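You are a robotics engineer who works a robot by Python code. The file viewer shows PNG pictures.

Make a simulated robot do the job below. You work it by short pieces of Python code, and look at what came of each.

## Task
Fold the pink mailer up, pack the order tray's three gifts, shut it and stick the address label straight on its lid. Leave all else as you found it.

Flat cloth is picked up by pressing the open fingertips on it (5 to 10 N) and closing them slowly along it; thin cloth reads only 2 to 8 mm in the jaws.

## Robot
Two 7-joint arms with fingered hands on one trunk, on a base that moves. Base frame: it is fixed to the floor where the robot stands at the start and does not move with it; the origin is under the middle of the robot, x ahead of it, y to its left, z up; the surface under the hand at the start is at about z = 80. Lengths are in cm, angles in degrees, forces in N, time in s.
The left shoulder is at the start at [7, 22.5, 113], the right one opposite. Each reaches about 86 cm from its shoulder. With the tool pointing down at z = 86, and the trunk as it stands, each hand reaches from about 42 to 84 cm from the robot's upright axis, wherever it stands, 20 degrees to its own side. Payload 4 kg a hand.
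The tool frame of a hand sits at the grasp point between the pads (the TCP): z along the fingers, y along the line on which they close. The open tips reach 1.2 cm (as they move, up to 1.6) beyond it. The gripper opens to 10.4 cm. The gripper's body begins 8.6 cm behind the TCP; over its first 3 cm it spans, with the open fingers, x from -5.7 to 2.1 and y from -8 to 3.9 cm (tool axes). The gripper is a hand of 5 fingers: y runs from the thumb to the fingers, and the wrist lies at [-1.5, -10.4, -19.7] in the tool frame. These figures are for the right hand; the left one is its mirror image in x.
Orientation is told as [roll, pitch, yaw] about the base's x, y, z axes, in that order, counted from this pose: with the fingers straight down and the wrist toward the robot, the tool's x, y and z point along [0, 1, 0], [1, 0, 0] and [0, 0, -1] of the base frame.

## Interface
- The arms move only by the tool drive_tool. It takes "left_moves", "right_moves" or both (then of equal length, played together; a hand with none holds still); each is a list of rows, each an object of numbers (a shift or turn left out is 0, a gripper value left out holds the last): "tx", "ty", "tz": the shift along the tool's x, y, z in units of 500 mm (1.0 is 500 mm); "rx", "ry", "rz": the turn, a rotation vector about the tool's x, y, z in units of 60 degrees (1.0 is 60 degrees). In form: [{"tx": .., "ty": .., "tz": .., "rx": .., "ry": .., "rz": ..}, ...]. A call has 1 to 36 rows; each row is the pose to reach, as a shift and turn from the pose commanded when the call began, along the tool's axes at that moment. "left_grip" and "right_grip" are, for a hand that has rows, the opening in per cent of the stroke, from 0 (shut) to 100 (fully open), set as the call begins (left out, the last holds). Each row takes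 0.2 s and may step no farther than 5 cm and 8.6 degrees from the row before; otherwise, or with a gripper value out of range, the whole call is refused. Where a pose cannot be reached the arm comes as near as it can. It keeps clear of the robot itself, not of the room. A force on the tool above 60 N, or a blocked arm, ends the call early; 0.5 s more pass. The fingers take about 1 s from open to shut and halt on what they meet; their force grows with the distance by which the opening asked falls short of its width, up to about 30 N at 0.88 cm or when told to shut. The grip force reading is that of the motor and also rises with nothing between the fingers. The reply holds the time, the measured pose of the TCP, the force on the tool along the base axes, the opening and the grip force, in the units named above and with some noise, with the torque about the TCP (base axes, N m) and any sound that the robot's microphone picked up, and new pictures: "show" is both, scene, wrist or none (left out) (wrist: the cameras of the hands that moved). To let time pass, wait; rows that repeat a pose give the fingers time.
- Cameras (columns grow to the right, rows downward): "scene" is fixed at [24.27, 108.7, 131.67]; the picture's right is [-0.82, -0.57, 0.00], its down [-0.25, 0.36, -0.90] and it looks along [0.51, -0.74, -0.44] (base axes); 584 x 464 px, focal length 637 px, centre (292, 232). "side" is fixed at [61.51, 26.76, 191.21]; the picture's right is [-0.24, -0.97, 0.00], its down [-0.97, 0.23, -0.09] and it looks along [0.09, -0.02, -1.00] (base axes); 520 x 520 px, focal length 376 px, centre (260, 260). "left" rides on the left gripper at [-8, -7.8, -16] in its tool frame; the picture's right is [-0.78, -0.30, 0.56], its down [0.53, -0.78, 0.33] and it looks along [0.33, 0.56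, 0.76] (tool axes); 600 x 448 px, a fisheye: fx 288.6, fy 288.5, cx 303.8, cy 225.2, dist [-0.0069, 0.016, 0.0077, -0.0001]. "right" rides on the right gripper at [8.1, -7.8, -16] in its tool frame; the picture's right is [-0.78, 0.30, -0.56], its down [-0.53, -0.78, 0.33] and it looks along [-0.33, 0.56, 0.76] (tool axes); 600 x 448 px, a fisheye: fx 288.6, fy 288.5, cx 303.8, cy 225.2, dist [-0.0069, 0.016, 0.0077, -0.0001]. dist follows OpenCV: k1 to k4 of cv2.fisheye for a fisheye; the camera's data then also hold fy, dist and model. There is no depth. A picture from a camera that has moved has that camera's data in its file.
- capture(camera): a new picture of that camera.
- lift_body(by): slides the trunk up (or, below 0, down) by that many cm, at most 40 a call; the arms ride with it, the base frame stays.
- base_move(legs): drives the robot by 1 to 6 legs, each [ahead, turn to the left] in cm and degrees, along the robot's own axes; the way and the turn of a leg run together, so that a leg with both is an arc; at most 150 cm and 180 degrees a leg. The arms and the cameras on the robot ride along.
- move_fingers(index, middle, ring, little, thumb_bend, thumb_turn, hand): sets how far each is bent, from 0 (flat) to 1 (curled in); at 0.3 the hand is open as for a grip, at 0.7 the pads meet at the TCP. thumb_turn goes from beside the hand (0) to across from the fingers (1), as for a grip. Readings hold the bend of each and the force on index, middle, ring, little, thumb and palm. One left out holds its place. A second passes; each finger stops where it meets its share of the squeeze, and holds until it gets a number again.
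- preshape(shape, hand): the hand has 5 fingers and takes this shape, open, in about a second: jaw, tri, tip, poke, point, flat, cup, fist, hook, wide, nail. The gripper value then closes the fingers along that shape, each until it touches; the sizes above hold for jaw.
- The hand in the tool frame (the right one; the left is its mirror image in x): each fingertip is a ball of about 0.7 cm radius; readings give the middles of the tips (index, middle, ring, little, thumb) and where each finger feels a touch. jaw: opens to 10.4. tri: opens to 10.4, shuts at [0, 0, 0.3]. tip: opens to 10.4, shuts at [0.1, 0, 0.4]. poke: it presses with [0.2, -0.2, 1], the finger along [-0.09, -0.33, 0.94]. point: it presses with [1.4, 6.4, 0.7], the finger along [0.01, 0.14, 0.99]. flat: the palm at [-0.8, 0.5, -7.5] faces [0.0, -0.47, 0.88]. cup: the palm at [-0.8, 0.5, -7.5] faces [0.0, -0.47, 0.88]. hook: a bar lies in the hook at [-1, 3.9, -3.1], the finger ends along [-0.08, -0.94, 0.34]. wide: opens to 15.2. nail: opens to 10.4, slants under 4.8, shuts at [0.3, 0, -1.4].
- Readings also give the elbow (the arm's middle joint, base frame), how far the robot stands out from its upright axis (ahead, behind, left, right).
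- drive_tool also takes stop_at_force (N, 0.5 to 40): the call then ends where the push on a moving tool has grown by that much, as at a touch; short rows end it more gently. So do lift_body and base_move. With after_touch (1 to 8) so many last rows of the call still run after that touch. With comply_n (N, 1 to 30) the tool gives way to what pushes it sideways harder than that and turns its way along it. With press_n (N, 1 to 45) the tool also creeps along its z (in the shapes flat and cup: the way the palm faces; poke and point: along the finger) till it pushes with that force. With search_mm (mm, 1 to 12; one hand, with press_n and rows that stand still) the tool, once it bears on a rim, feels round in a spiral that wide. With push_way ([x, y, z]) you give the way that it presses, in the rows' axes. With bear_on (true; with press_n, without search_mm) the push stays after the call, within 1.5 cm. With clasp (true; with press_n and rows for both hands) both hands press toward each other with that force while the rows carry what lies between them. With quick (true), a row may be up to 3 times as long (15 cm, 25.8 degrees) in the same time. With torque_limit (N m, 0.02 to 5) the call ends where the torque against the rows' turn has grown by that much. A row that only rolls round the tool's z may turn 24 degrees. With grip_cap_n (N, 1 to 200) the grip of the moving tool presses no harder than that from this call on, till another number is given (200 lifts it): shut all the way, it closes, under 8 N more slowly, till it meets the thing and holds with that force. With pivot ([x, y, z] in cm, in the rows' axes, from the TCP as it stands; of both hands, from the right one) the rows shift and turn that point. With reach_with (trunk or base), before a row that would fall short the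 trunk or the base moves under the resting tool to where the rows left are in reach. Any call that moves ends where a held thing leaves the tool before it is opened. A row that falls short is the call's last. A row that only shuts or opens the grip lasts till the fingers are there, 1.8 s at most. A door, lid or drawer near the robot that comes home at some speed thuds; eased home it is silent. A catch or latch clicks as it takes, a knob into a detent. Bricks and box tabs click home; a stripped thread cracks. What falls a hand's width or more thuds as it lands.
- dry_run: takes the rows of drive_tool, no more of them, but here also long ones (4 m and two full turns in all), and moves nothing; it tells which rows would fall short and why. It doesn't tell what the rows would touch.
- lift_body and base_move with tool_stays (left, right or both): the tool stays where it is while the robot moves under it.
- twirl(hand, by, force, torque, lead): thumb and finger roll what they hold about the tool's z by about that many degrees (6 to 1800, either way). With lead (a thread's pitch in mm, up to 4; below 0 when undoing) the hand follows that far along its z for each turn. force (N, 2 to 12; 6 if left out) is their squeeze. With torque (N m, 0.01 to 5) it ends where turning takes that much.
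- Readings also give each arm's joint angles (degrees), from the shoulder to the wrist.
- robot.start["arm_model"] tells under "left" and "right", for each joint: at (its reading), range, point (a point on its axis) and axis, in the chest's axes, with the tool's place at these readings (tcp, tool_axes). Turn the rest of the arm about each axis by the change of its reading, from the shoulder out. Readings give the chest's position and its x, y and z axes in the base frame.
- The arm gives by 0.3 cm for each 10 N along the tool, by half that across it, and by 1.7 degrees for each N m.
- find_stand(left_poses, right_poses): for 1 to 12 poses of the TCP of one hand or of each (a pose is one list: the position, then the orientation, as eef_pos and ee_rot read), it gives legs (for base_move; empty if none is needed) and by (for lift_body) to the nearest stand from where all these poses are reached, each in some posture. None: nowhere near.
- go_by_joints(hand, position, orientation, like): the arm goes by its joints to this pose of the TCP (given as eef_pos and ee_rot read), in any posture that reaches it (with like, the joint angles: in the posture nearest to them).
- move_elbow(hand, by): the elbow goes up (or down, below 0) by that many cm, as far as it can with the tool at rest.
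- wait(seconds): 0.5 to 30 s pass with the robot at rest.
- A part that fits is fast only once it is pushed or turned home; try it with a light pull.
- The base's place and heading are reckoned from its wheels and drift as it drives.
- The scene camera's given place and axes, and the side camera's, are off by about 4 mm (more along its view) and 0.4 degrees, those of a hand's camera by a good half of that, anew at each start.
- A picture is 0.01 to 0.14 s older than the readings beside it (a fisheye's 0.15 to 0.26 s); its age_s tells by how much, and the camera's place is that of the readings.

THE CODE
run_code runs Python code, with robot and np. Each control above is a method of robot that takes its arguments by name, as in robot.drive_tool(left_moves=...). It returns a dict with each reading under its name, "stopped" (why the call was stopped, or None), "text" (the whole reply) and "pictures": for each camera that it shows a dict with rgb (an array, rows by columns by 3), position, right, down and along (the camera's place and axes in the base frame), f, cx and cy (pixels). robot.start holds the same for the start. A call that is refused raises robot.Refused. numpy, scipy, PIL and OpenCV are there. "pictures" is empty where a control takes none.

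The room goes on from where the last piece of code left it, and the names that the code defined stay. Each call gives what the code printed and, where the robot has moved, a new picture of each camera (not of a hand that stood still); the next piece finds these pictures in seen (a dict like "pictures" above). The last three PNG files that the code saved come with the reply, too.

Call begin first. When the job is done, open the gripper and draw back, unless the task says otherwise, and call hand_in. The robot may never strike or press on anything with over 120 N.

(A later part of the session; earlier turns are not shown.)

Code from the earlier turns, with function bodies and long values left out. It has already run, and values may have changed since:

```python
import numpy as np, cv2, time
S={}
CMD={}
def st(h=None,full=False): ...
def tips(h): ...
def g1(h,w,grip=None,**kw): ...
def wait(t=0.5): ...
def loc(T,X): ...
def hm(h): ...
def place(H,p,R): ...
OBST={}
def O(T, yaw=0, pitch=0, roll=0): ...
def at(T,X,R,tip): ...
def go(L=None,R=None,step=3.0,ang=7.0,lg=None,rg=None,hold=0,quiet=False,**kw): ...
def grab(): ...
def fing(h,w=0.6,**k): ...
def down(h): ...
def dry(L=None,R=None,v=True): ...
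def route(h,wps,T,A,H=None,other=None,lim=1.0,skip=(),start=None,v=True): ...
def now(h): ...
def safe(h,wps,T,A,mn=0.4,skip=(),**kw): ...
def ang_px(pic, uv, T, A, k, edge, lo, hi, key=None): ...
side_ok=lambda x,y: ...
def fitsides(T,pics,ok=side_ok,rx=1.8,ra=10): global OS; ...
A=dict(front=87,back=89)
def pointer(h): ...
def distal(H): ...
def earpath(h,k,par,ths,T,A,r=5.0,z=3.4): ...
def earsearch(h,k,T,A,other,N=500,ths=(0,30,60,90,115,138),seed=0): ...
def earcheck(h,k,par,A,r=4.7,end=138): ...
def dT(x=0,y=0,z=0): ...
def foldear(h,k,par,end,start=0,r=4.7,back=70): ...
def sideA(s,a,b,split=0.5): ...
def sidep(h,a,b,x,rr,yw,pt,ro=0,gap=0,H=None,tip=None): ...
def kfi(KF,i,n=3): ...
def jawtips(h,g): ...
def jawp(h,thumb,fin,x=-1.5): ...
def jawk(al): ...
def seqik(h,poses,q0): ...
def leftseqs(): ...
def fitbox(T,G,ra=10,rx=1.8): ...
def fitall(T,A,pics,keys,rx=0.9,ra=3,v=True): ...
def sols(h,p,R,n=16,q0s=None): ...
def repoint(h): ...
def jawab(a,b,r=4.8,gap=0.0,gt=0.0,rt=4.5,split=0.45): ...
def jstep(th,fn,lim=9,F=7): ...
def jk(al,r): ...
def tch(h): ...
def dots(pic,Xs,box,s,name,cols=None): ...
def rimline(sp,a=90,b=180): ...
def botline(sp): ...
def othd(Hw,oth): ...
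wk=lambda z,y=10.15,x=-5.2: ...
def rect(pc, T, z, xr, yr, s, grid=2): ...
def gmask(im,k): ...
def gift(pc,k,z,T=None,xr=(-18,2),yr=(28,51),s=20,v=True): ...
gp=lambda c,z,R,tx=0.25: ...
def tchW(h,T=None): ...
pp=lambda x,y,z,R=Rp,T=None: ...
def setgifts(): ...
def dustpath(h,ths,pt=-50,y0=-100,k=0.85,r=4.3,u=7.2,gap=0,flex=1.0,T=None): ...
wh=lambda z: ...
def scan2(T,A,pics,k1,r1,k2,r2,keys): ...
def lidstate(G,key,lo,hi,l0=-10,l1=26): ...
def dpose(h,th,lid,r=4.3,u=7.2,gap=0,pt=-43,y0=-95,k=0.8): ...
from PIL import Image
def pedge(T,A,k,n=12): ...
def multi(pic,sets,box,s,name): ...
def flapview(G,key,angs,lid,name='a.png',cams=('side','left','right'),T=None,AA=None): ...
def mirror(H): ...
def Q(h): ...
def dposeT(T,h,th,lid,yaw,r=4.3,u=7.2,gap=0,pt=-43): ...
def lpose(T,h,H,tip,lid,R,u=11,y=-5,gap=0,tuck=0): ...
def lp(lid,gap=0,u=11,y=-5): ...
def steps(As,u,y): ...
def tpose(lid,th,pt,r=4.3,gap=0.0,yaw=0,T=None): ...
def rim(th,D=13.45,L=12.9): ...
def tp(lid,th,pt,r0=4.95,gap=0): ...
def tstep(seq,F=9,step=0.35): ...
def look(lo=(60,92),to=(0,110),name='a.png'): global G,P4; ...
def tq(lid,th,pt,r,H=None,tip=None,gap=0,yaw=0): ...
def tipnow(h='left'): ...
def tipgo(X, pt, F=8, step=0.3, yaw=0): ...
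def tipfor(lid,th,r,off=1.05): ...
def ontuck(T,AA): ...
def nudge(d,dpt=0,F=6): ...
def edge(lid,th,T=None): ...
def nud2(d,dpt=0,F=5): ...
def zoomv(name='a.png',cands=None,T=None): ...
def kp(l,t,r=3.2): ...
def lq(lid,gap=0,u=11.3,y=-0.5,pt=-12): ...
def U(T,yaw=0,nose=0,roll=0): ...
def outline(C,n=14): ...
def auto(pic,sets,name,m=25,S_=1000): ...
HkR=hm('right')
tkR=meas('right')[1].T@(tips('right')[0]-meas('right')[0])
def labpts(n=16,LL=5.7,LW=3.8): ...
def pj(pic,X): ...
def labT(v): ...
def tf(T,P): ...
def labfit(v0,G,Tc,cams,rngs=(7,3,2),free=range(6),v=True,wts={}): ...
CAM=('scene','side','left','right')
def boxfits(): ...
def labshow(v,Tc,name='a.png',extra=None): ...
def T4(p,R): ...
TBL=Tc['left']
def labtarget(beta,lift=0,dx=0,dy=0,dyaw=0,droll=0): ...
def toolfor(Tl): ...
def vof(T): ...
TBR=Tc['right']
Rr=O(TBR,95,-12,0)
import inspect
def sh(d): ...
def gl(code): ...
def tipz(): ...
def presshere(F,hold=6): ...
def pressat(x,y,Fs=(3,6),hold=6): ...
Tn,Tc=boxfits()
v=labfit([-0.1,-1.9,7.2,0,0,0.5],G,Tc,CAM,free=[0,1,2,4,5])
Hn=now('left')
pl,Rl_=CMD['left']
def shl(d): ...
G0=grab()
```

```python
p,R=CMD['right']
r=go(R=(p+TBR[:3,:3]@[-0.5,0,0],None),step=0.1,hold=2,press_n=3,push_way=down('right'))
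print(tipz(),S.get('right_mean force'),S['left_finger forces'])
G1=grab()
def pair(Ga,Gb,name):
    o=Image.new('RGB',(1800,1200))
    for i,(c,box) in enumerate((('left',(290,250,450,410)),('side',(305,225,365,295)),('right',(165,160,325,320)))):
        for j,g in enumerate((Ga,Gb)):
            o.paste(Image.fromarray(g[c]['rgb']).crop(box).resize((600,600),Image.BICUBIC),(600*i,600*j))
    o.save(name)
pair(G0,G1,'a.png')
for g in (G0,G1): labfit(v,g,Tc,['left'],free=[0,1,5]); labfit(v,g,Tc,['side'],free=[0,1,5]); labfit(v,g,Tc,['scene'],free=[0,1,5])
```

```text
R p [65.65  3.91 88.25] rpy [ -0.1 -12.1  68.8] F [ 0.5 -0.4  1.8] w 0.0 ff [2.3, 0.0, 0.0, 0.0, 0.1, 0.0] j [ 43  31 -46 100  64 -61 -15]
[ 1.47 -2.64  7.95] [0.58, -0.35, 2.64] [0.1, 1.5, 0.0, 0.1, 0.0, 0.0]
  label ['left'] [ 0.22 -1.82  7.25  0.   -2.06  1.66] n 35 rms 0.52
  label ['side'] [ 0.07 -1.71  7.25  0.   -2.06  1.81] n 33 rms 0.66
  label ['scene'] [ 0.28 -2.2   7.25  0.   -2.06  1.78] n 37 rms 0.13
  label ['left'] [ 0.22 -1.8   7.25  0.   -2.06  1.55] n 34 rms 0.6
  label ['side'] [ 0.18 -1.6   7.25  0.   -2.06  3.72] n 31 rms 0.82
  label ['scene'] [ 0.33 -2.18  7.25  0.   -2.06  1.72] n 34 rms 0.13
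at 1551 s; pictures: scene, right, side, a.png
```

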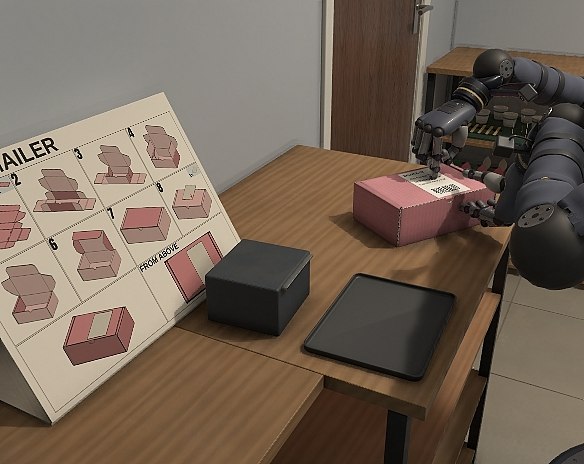

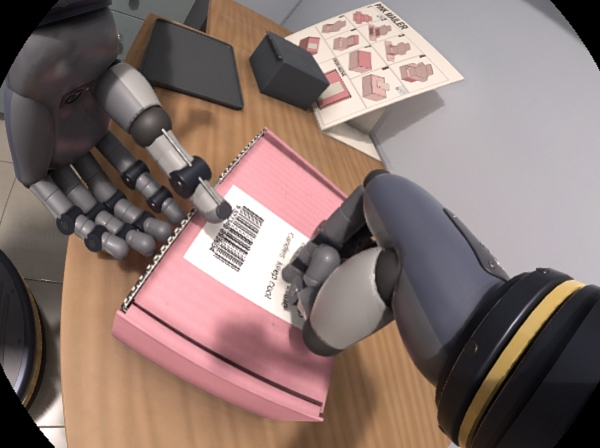

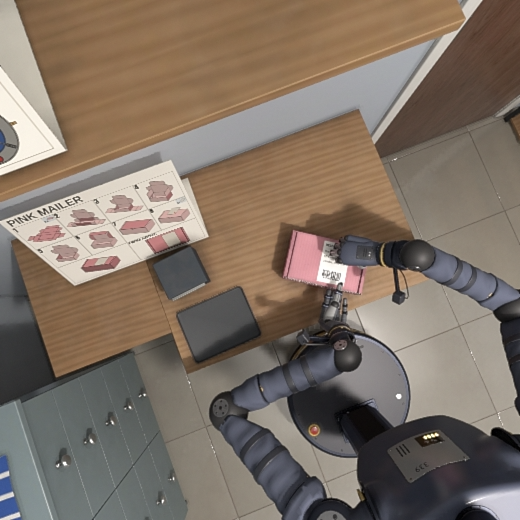

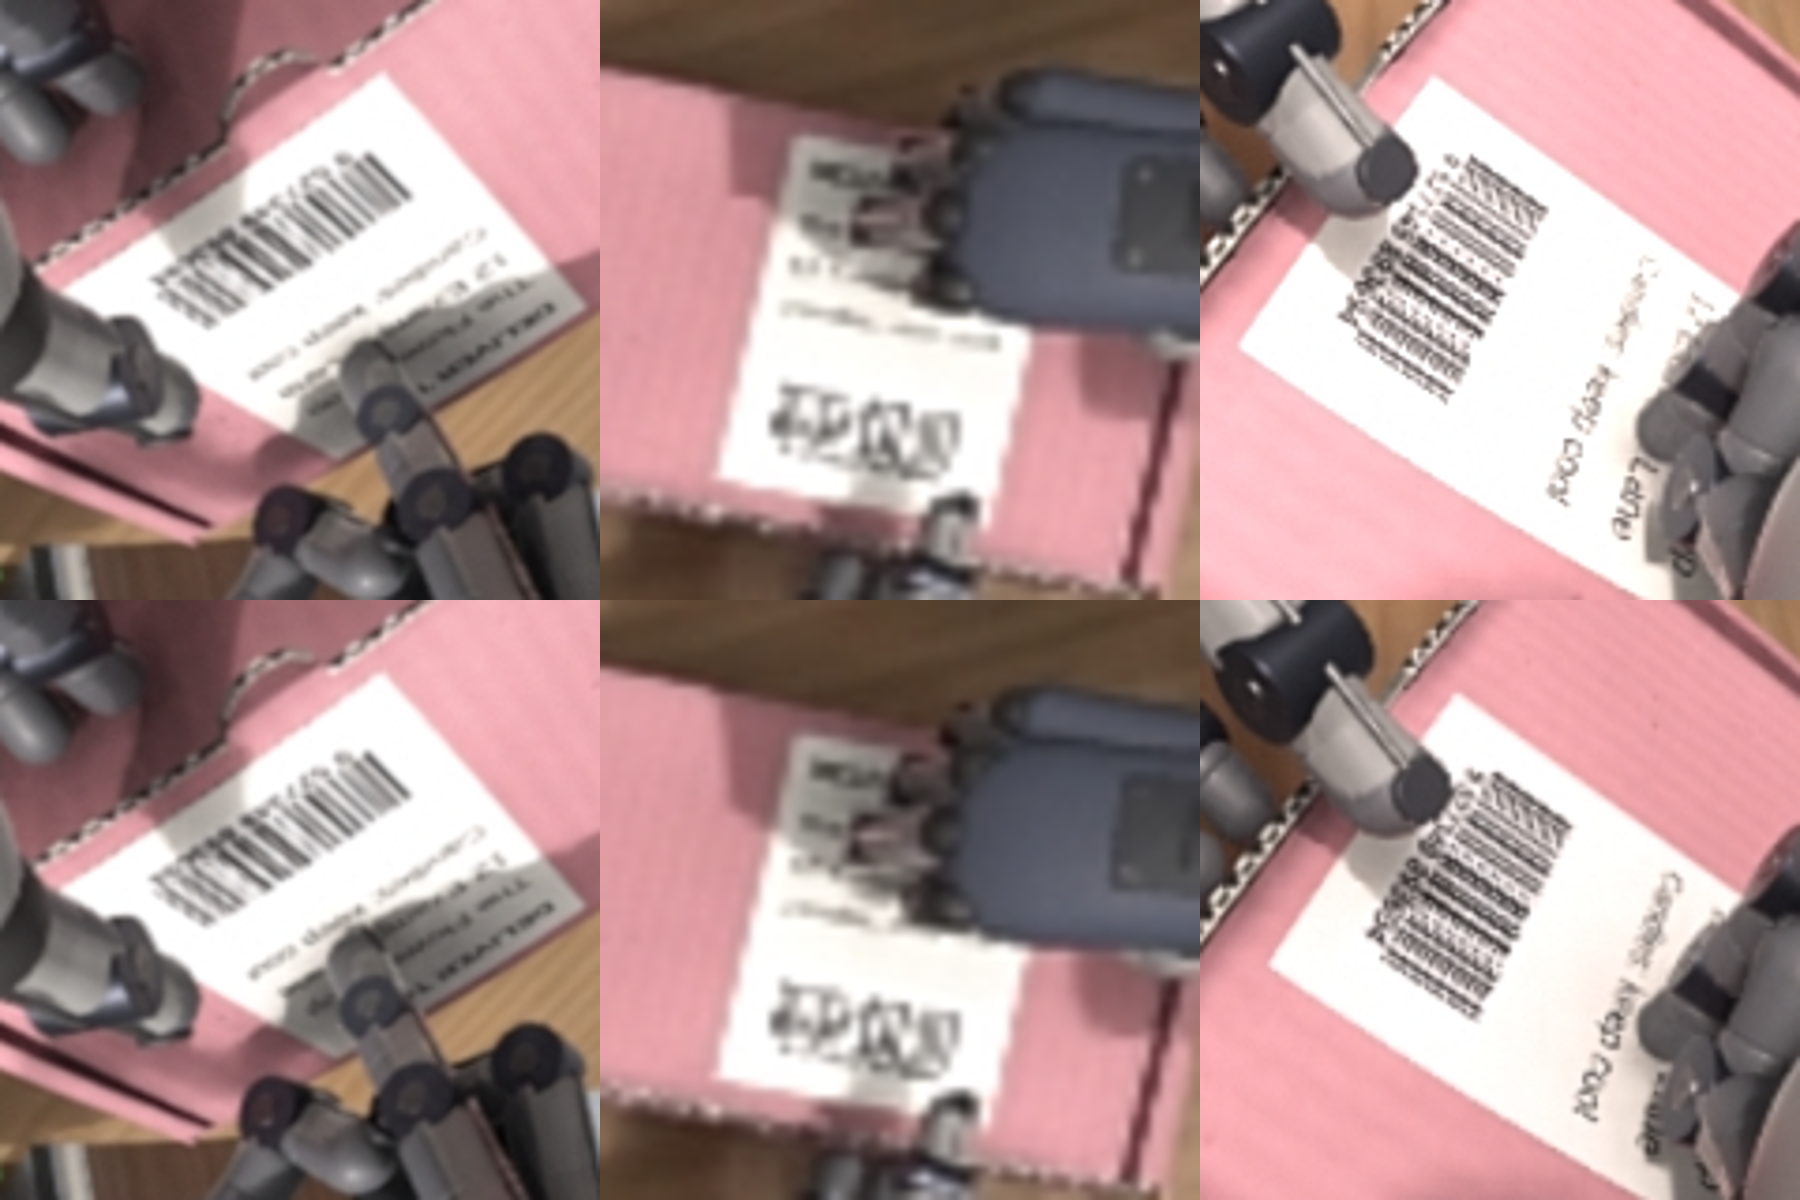

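```python
print(down('right'), HkR if not isinstance(HkR,tuple) else None, tkR)
p,R=CMD['right']
g1('right',(p+[0,0,0.5],None),step=0.25,quiet=True)
g1('right',(p+[0,0,3.0],None),step=1)
for pit in (25,35,45):
    Rp=O(TBR,95,pit,0)
    wp=[at(TBR,(2,-2.6,11),Rp,tkR),at(TBR,(2,-2.6,8.0),Rp,tkR)]
    print(pit,(Rp.T@[0,0,-1]).round(2)); route('right',wp,TBR,A,other=now('left')); print(dry(R=wp))
```

```text
[0.0017065528188146828, -0.2096185629038218, 0.9777817475099506] None [0.28 0.09 0.22]
R p [65.56  3.77 91.21] rpy [ -0.1 -12.   68.7] F [0.6 0.  0.3] w 0.0 ff [0.0, 0.0, 0.0, 0.0, 0.0, 0.0] j [ 46  31 -45 102  65 -64 -12]
25 [-0.    0.42  0.91]
  route r {'lid': (0.17, 'ix3', 1)}
  dry: every row is in reach
True
35 [0.   0.57 0.82]
  route r {'lid': (0.2, 'ix3', 1)}
  dry: every row is in reach
True
45 [0.   0.71 0.71]
  route r {'lid': (0.19, 'mi1', 1)}
  dry: every row is in reach
True
at 1553 s; pictures: scene, right, side
```

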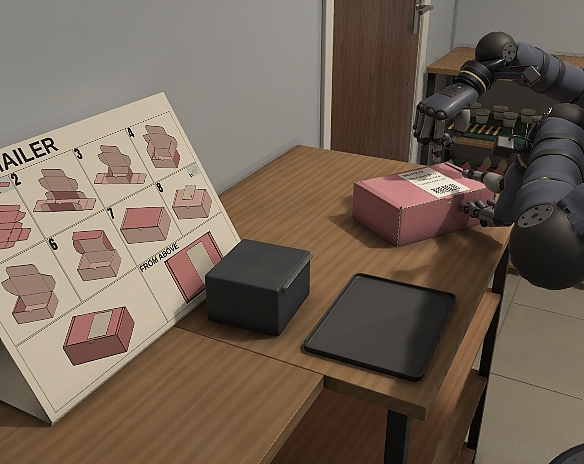

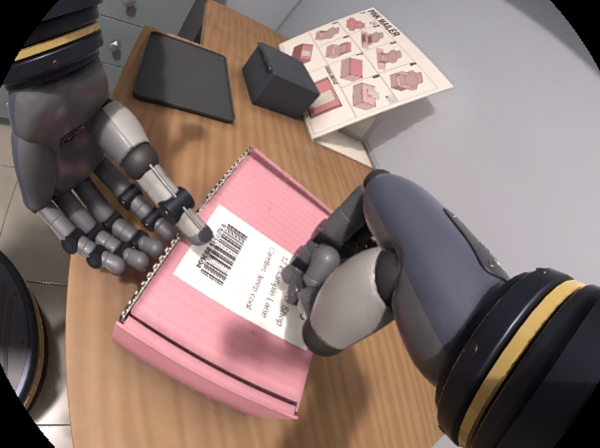

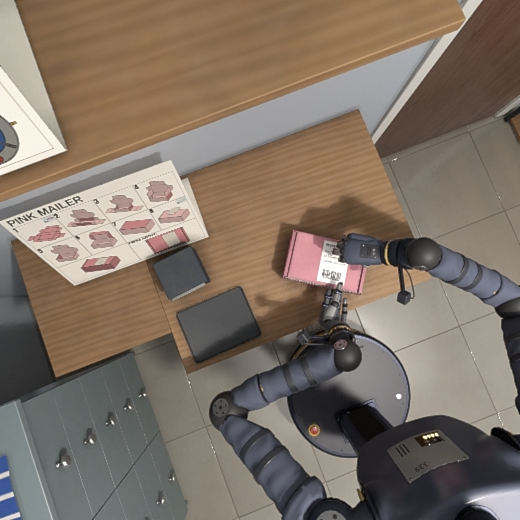

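```python
for pit in (-30,-38,-45):
    Rp=O(TBR,95,pit,0)
    wp=[at(TBR,(2,-2.6,11),Rp,tkR),at(TBR,(2,-2.6,8.0),Rp,tkR)]
    print(pit,(Rp.T@[0,0,-1]).round(2)); route('right',wp,TBR,A,other=now('left')); print(dry(R=wp))
    Hw=place(hm('right'),*wp[1]); low={}
    for nm,q in zip(*Hw):
        z=q[2]-q[3]-80; low[nm]=round(min(low.get(nm,99),z),1)
    print(sorted(low.items(),key=lambda t:t[1])[:9])
```

```text
-30 [ 0.   -0.5   0.87]
  route r {'lid': (0.08, 'ix3', 1)}
  dry: every row is in reach
True
Traceback (most recent call last):
  File "code253", line 7, in <module>
    z=q[2]-q[3]-80; low[nm]=round(min(low.get(nm,99),z),1)
           ~^^^
IndexError: string index out of range
at 1553 s; pictures: scene, side
```

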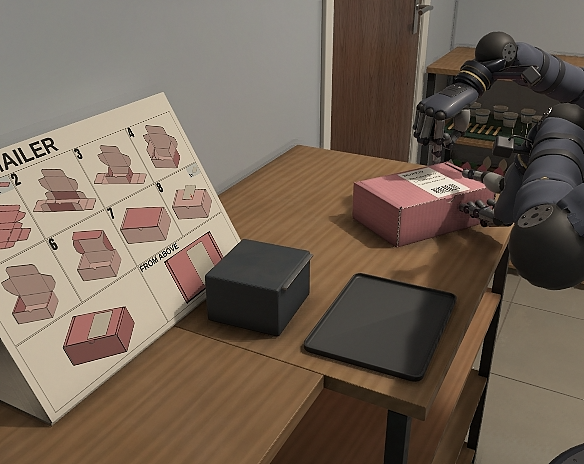

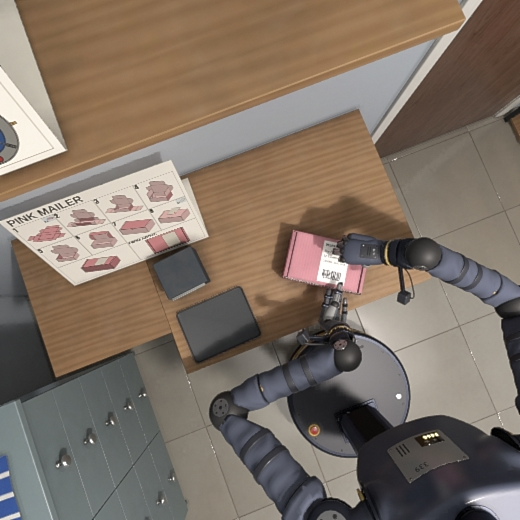

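```python
for pit in (-30,-38,-45):
    Rp=O(TBR,95,pit,0)
    wp=[at(TBR,(2,-2.6,11),Rp,tkR),at(TBR,(2,-2.6,8.0),Rp,tkR)]
    print(pit,(Rp.T@[0,0,-1]).round(2)); route('right',wp,TBR,A,other=now('left')); print(dry(R=wp))
    Hw=place(hm('right'),*wp[1]); low={}
    for q,nm in zip(*Hw):
        z=q[2]-q[3]-80; low[nm]=round(float(min(low.get(nm,99),z)),1)
    print(sorted(low.items(),key=lambda t:t[1])[:12])
```

```text
-30 [ 0.   -0.5   0.87]
  route r {'lid': (0.08, 'ix3', 1)}
  dry: every row is in reach
True
[(np.str_('ix3'), 7.2), (np.str_('th2'), 8.6), (np.str_('th3'), 8.6), (np.str_('ix2'), 9.2), (np.str_('th1'), 9.4), (np.str_('mi2'), 10.3), (np.str_('mi3'), 10.3), (np.str_('ri2'), 10.7), (np.str_('ri3'), 10.7), (np.str_('li2'), 11.5), (np.str_('li3'), 11.5), (np.str_('ix1'), 11.6)]
-38 [ 0.   -0.62  0.79]
  route r {'lid': (0.07, 'ix3', 1)}
  dry: every row is in reach
True
[(np.str_('ix3'), 7.2), (np.str_('th2'), 8.1), (np.str_('th3'), 8.1), (np.str_('th1'), 8.5), (np.str_('ix2'), 9.2), (np.str_('mi2'), 10.1), (np.str_('mi3'), 10.1), (np.str_('ri2'), 10.4), (np.str_('ri3'), 10.4), (np.str_('li2'), 11.2), (np.str_('li3'), 11.2), (np.str_('ix1'), 11.5)]
-45 [-0.   -0.71  0.71]
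  route r {'lid': (0.07, 'ix3', 1), 'ir': (0.48, 'th1', 1), 'rr': (0.48, 'th1', 1), 'dr': (0.54, 'th1', 1), 'orr': (0.81, 'th1', 1)}
  dry: every row is in reach
True
[(np.str_('ix3'), 7.2), (np.str_('th1'), 7.6), (np.str_('th2'), 7.6), (np.str_('th3'), 7.6), (np.str_('ix2'), 9.2), (np.str_('mi2'), 9.9), (np.str_('mi3'), 9.9), (np.str_('ri2'), 10.1), (np.str_('ri3'), 10.1), (np.str_('wrist'), 10.4), (np.str_('li2'), 10.8), (np.str_('li3'), 10.8)]
at 1553 s; pictures: scene, side
```

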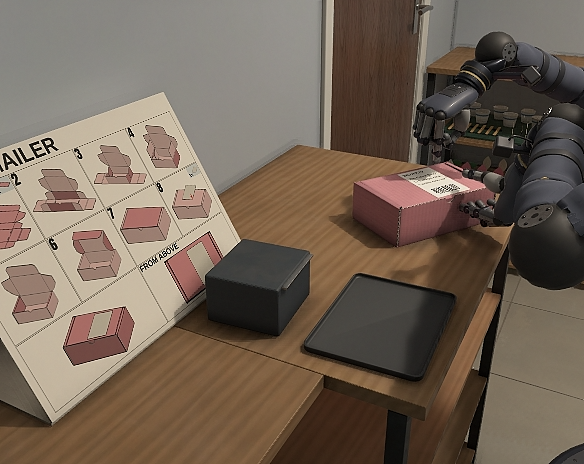

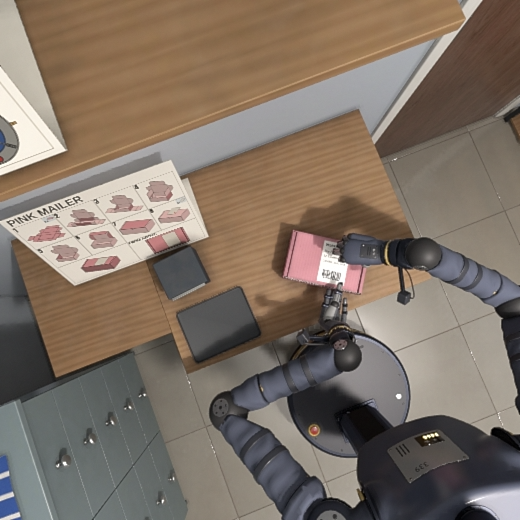

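```python
Rp=O(TBR,95,-32,0)
r=safe('right',[at(TBR,(2,-2.6,11),Rp,tkR),at(TBR,(2,-2.6,9.3),Rp,tkR)],TBR,A,0.4,step=1.5,ang=5)
r=g1('right',at(TBR,(2,-2.6,7.3),Rp,tkR),step=0.2,stop_at_force=2,quiet=True)
print(tipz(),S['right_finger forces'],S['right_touch'],S['right_fingertips'][0])
presshere(3)
print(S['right_finger forces'],S['right_touch'],S['left_finger forces'])
G0=grab()
if S['right_finger forces'][4]<0.5:
    p,R=CMD['right']
    for k in range(3):
        p,R=CMD['right']
        r=go(R=(p+TBR[:3,:3]@[-0.22,0,0],None),step=0.08,hold=2,press_n=3,push_way=down('right'),quiet=True)
        print(tipz(),(TBR[:3,:3].T@np.array(S.get('right_mean force'))).round(2),S['left_finger forces'])
G1=grab(); pair(G0,G1,'a.png')
for g in (G0,G1): labfit(v,g,Tc,['left'],free=[0,1,5]); labfit(v,g,Tc,['scene'],free=[0,1,5])
```

```text
route r {}
R p [66.21  3.73 89.57] rpy [  0.2 -31.9  68.9] F [-0.6 -0.1 -0.1] w 0.0 ff [0.0, 0.1, 0.0, 0.0, 0.0, 0.0] j [ 32  34 -38 102  78 -43 -32]
   >> stopped in row 10 (right hand): the force on the tool changed by as much as was asked
[ 1.98 -2.5   7.82] [1.4, 0.1, 0.0, 0.0, 0.0, 0.0] [[0.22, -0.15, 0.78], None, None, None, None] [0.22, 0.07, 0.31]
   press 3 tip [ 2.02 -2.54  7.77] F [0.22, -0.03, 2.6] 2.7 None []
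[2.7, 0.0, 0.0, 0.0, 0.0, 0.0] [[0.21, -0.26, 0.77], None, None, None, None] [0.0, 0.2, 0.0, 0.1, 0.0, 0.1]
[ 2.   -2.43  7.93] [ 1.4  -0.42  2.68] [0.0, 0.3, 0.1, 0.1, 0.0, 0.0]
[ 1.93 -2.49  7.8 ] [1.03 0.37 3.19] [0.0, 0.3, 0.0, 0.0, 0.0, 0.0]
[ 1.45 -2.48  7.75] [0.56 0.18 2.43] [0.0, 0.4, 0.1, 0.1, 0.0, 0.1]
  label ['left'] [ 0.25 -1.8   7.25  0.   -2.06  1.7 ] n 35 rms 0.55
  label ['scene'] [ 0.35 -2.16  7.25  0.   -2.06  1.8 ] n 41 rms 0.51
  label ['left'] [ 0.2  -1.75  7.25  0.   -2.06  1.68] n 37 rms 0.57
  label ['scene'] [ 0.34 -2.17  7.25  0.   -2.06  1.49] n 39 rms 0.4
at 1563 s; pictures: scene, right, side, a.png
```

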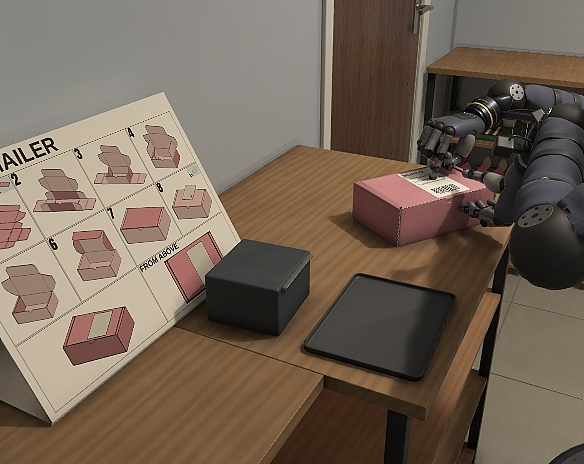

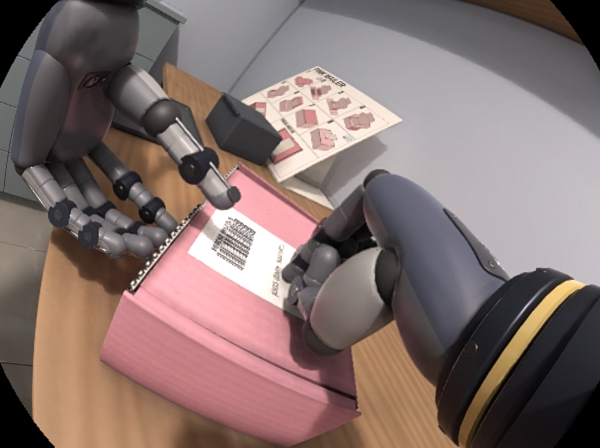

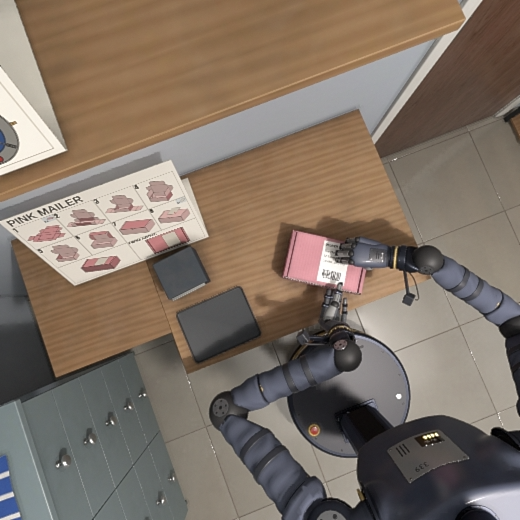

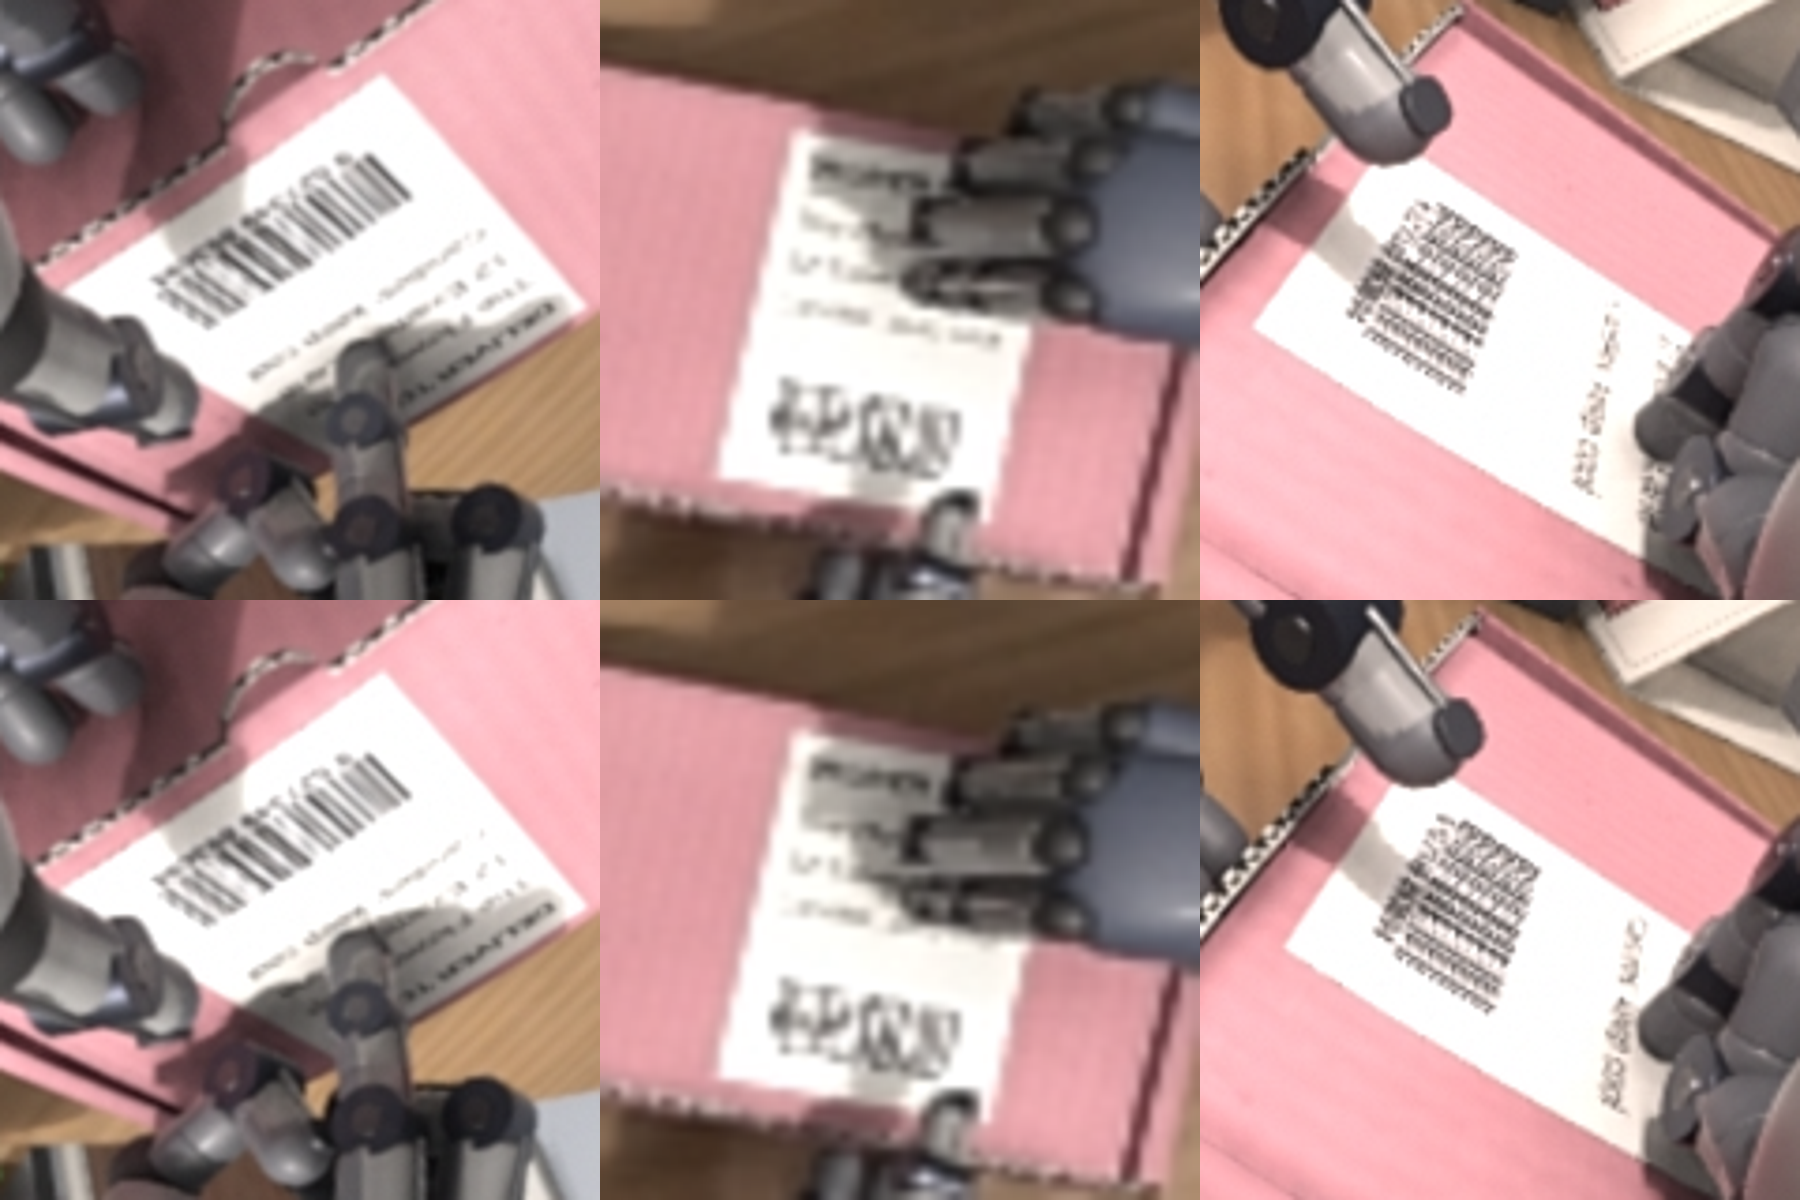

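```python
r=safe('left',[shl((3.0,-1.0,-4.6)),shl((-1.0,-1.0,-1.0))],TBL,A,-1,step=1.0)
p,R=CMD['right']
g1('right',(p+[0,0,1.6],None),step=0.4,quiet=True)
Rp=O(TBR,95,-24,0)
def stroke(y,x0,x1,F=4):
    g1('right',at(TBR,(x0,y,9.3),Rp,tkR),step=1.5,ang=4,quiet=True)
    r=g1('right',at(TBR,(x0,y,7.3),Rp,tkR),step=0.2,stop_at_force=2,quiet=True)
    presshere(F,3)
    p,R=CMD['right']
    r=go(R=(p+TBR[:3,:3]@[x1-x0,0,0.036*(x1-x0)],None),step=0.4,hold=2,press_n=F,push_way=down('right'),quiet=True)
    print('  end',tipz(),S['right_force'],S['right_finger forces'],r['stopped'])
    p,R=CMD['right']; g1('right',(p+[0,0,1.7],None),step=0.5,quiet=True)
route('right',[at(TBR,(4.6,-1.95,9.3),Rp,tkR),at(TBR,(4.6,-4.6,8.0),Rp,tkR),at(TBR,(-4.4,-4.6,7.6),Rp,tkR),at(TBR,(-4.4,0.8,7.6),Rp,tkR)],TBR,A,other=now('left'))
stroke(-1.95,4.6,-4.4)
G=grab(); labshow(v,Tc,'a.png')
for c in ('scene','side'): labfit(v,G,Tc,[c],free=[0,1,5])
```

```text
route l {}
L p [52.24 10.28 89.26] rpy [-15.5  66.6 139.2] F [-0.8  0.2 -0.8] w 4.4 ff [0.0, 0.1, 0.0, 0.0, 0.0, 0.0] j [  50   34  -77  136   31  -93 -126]
  route r {'lid': (-0.01, 'ix3', 2)}
   >> stopped in row 9 (right hand): the force on the tool changed by as much as was asked
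   press 4 tip [ 4.77 -1.92  7.94] F [-0.38, -0.88, 3.14] 3.5 None []
  end [-4.38 -2.93  7.77] [-0.2, -2.2, 5.0] [3.9, 0.0, 0.0, 0.0, 0.0, 0.0] None
  label ['scene'] [ 0.34 -2.17  7.25  0.   -2.06  1.41] n 37 rms 0.18
  label ['side'] [ 0.05 -1.74  7.25  0.   -2.06  0.67] n 29 rms 0.2
at 1577 s; pictures: scene, right, left, side, a.png
```

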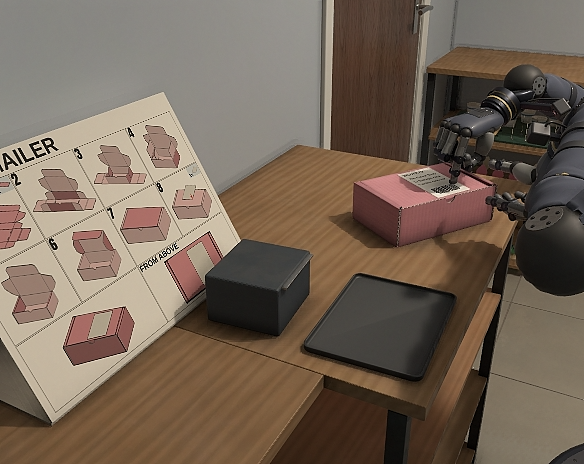

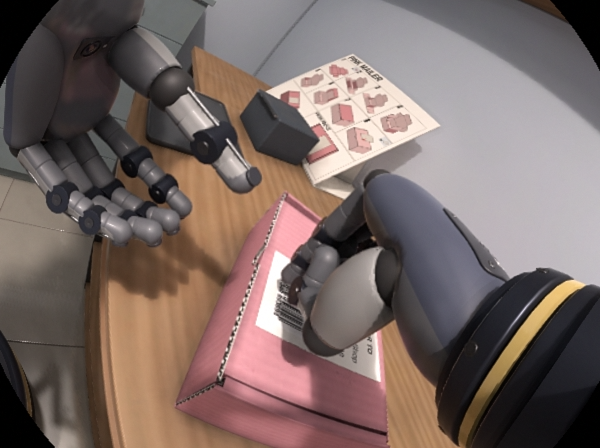

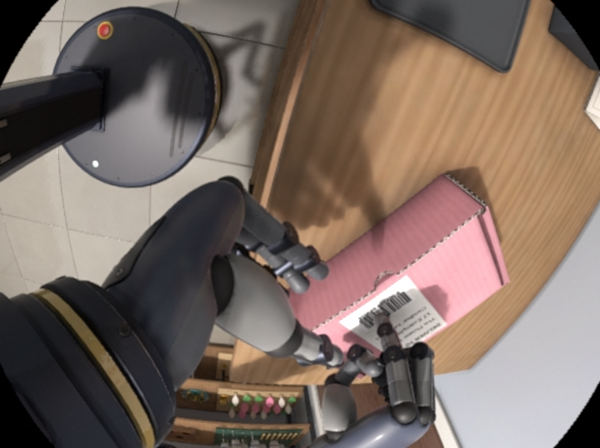

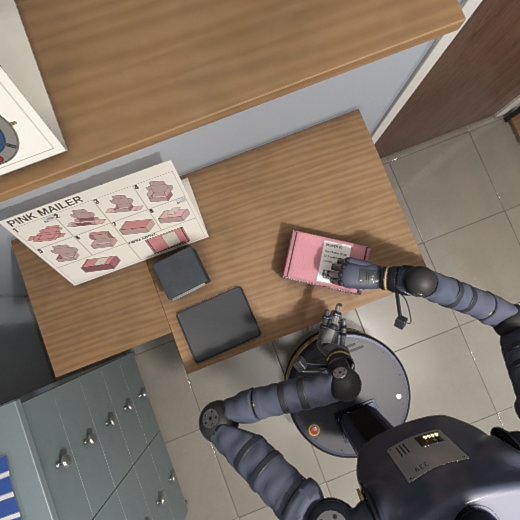

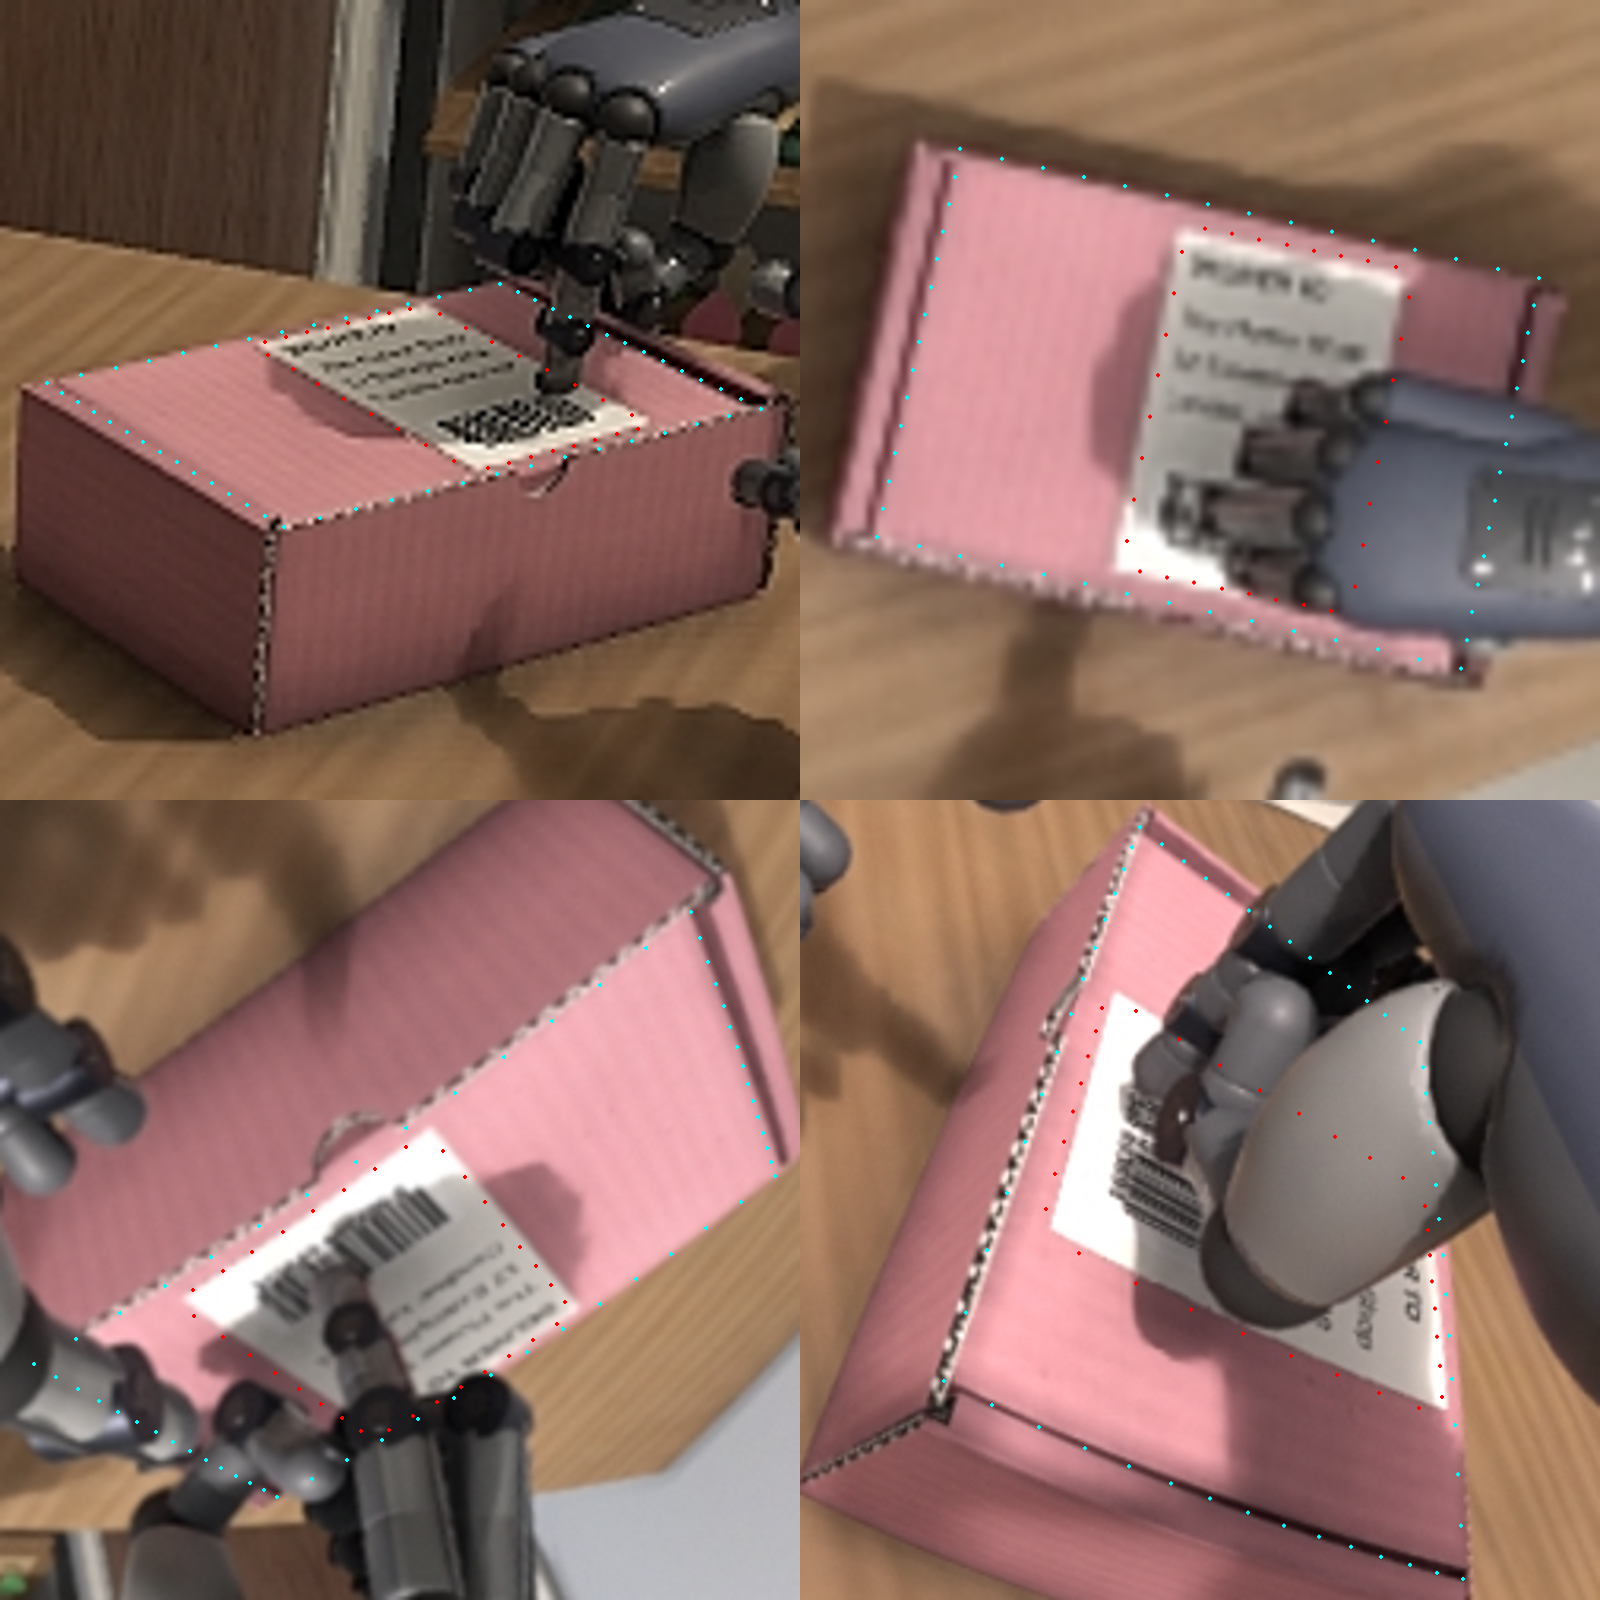

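```python
stroke(0.8,4.6,-4.4)
stroke(-3.8,4.6,-4.4)
p,R=CMD['right']
r=safe('right',[(p+[0,0,5],None),(p+[0,0,9]+TBR[:3,:3]@[3,-11,0],O(TBR,95,-12,0))],TBR,A,0.2,step=2.5)
wait(1.0)
G=grab(); Tn,Tc=boxfits()
v=labfit([0.1,-1.9,7.2,0,-2,0.5],G,Tc,CAM,free=[0,1,2,4,5])
for c in CAM: labfit(v,G,Tc,[c],free=[0,1,5])
labshow(v,Tc,'a.png')
```

```text
>> stopped in row 9 (right hand): the force on the tool changed by as much as was asked
   press 4 tip [4.57 0.64 8.05] F [0.06, -0.03, 2.2] 3.5 None []
  end [-4.52  0.66  7.72] [1.1, -0.4, 5.5] [4.6, 0.0, 0.0, 0.0, 0.0, 0.1] None
   >> stopped in row 8 (right hand): the force on the tool changed by as much as was asked
   press 4 tip [ 4.78 -3.71  7.99] F [-0.73, -0.18, 2.82] 3.9 None []
  end [-4.44 -4.79  7.84] [1.1, -0.9, 3.4] [3.8, 0.0, 0.0, 0.0, 0.1, 0.1] None
  route r {}
R p [57.62 -5.92 98.43] rpy [ -0.1 -12.2  68.7] F [ 0.5 -0.1  0.1] w 0.0 ff [0.0, 0.1, 0.0, 0.0, 0.1, 0.1] j [ 40  50 -32 125  78 -70  -6]
  fitall W [-2.54  3.94] -34.28 score 1037 -> 1066
  fitall W [-2.73  4.46] -34.16 score 287 -> 309
  fitall W [-2.4   4.39] -33.83 score 271 -> 278
  fitall W [-2.18  3.75] -34.39 score 260 -> 288
  fitall W [-3.3  3.7] -33.6 score 248 -> 329
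  label ('scene', 'side', 'left', 'right') [-0.04 -2.02  7.27  0.   -2.4   1.27] n 234 rms 0.88
  label ['scene'] [ 0.05 -2.16  7.27  0.   -2.4   1.7 ] n 63 rms 0.21
  label ['side'] [-0.11 -2.43  7.27  0.   -2.4   0.83] n 64 rms 0.21
  label ['left'] [-0.17 -1.97  7.27  0.   -2.4   1.62] n 64 rms 0.4
  label ['right'] [ 0.2  -2.02  7.27  0.   -2.4   0.69] n 41 rms 0.13
at 1603 s; pictures: scene, right, side, a.png
```

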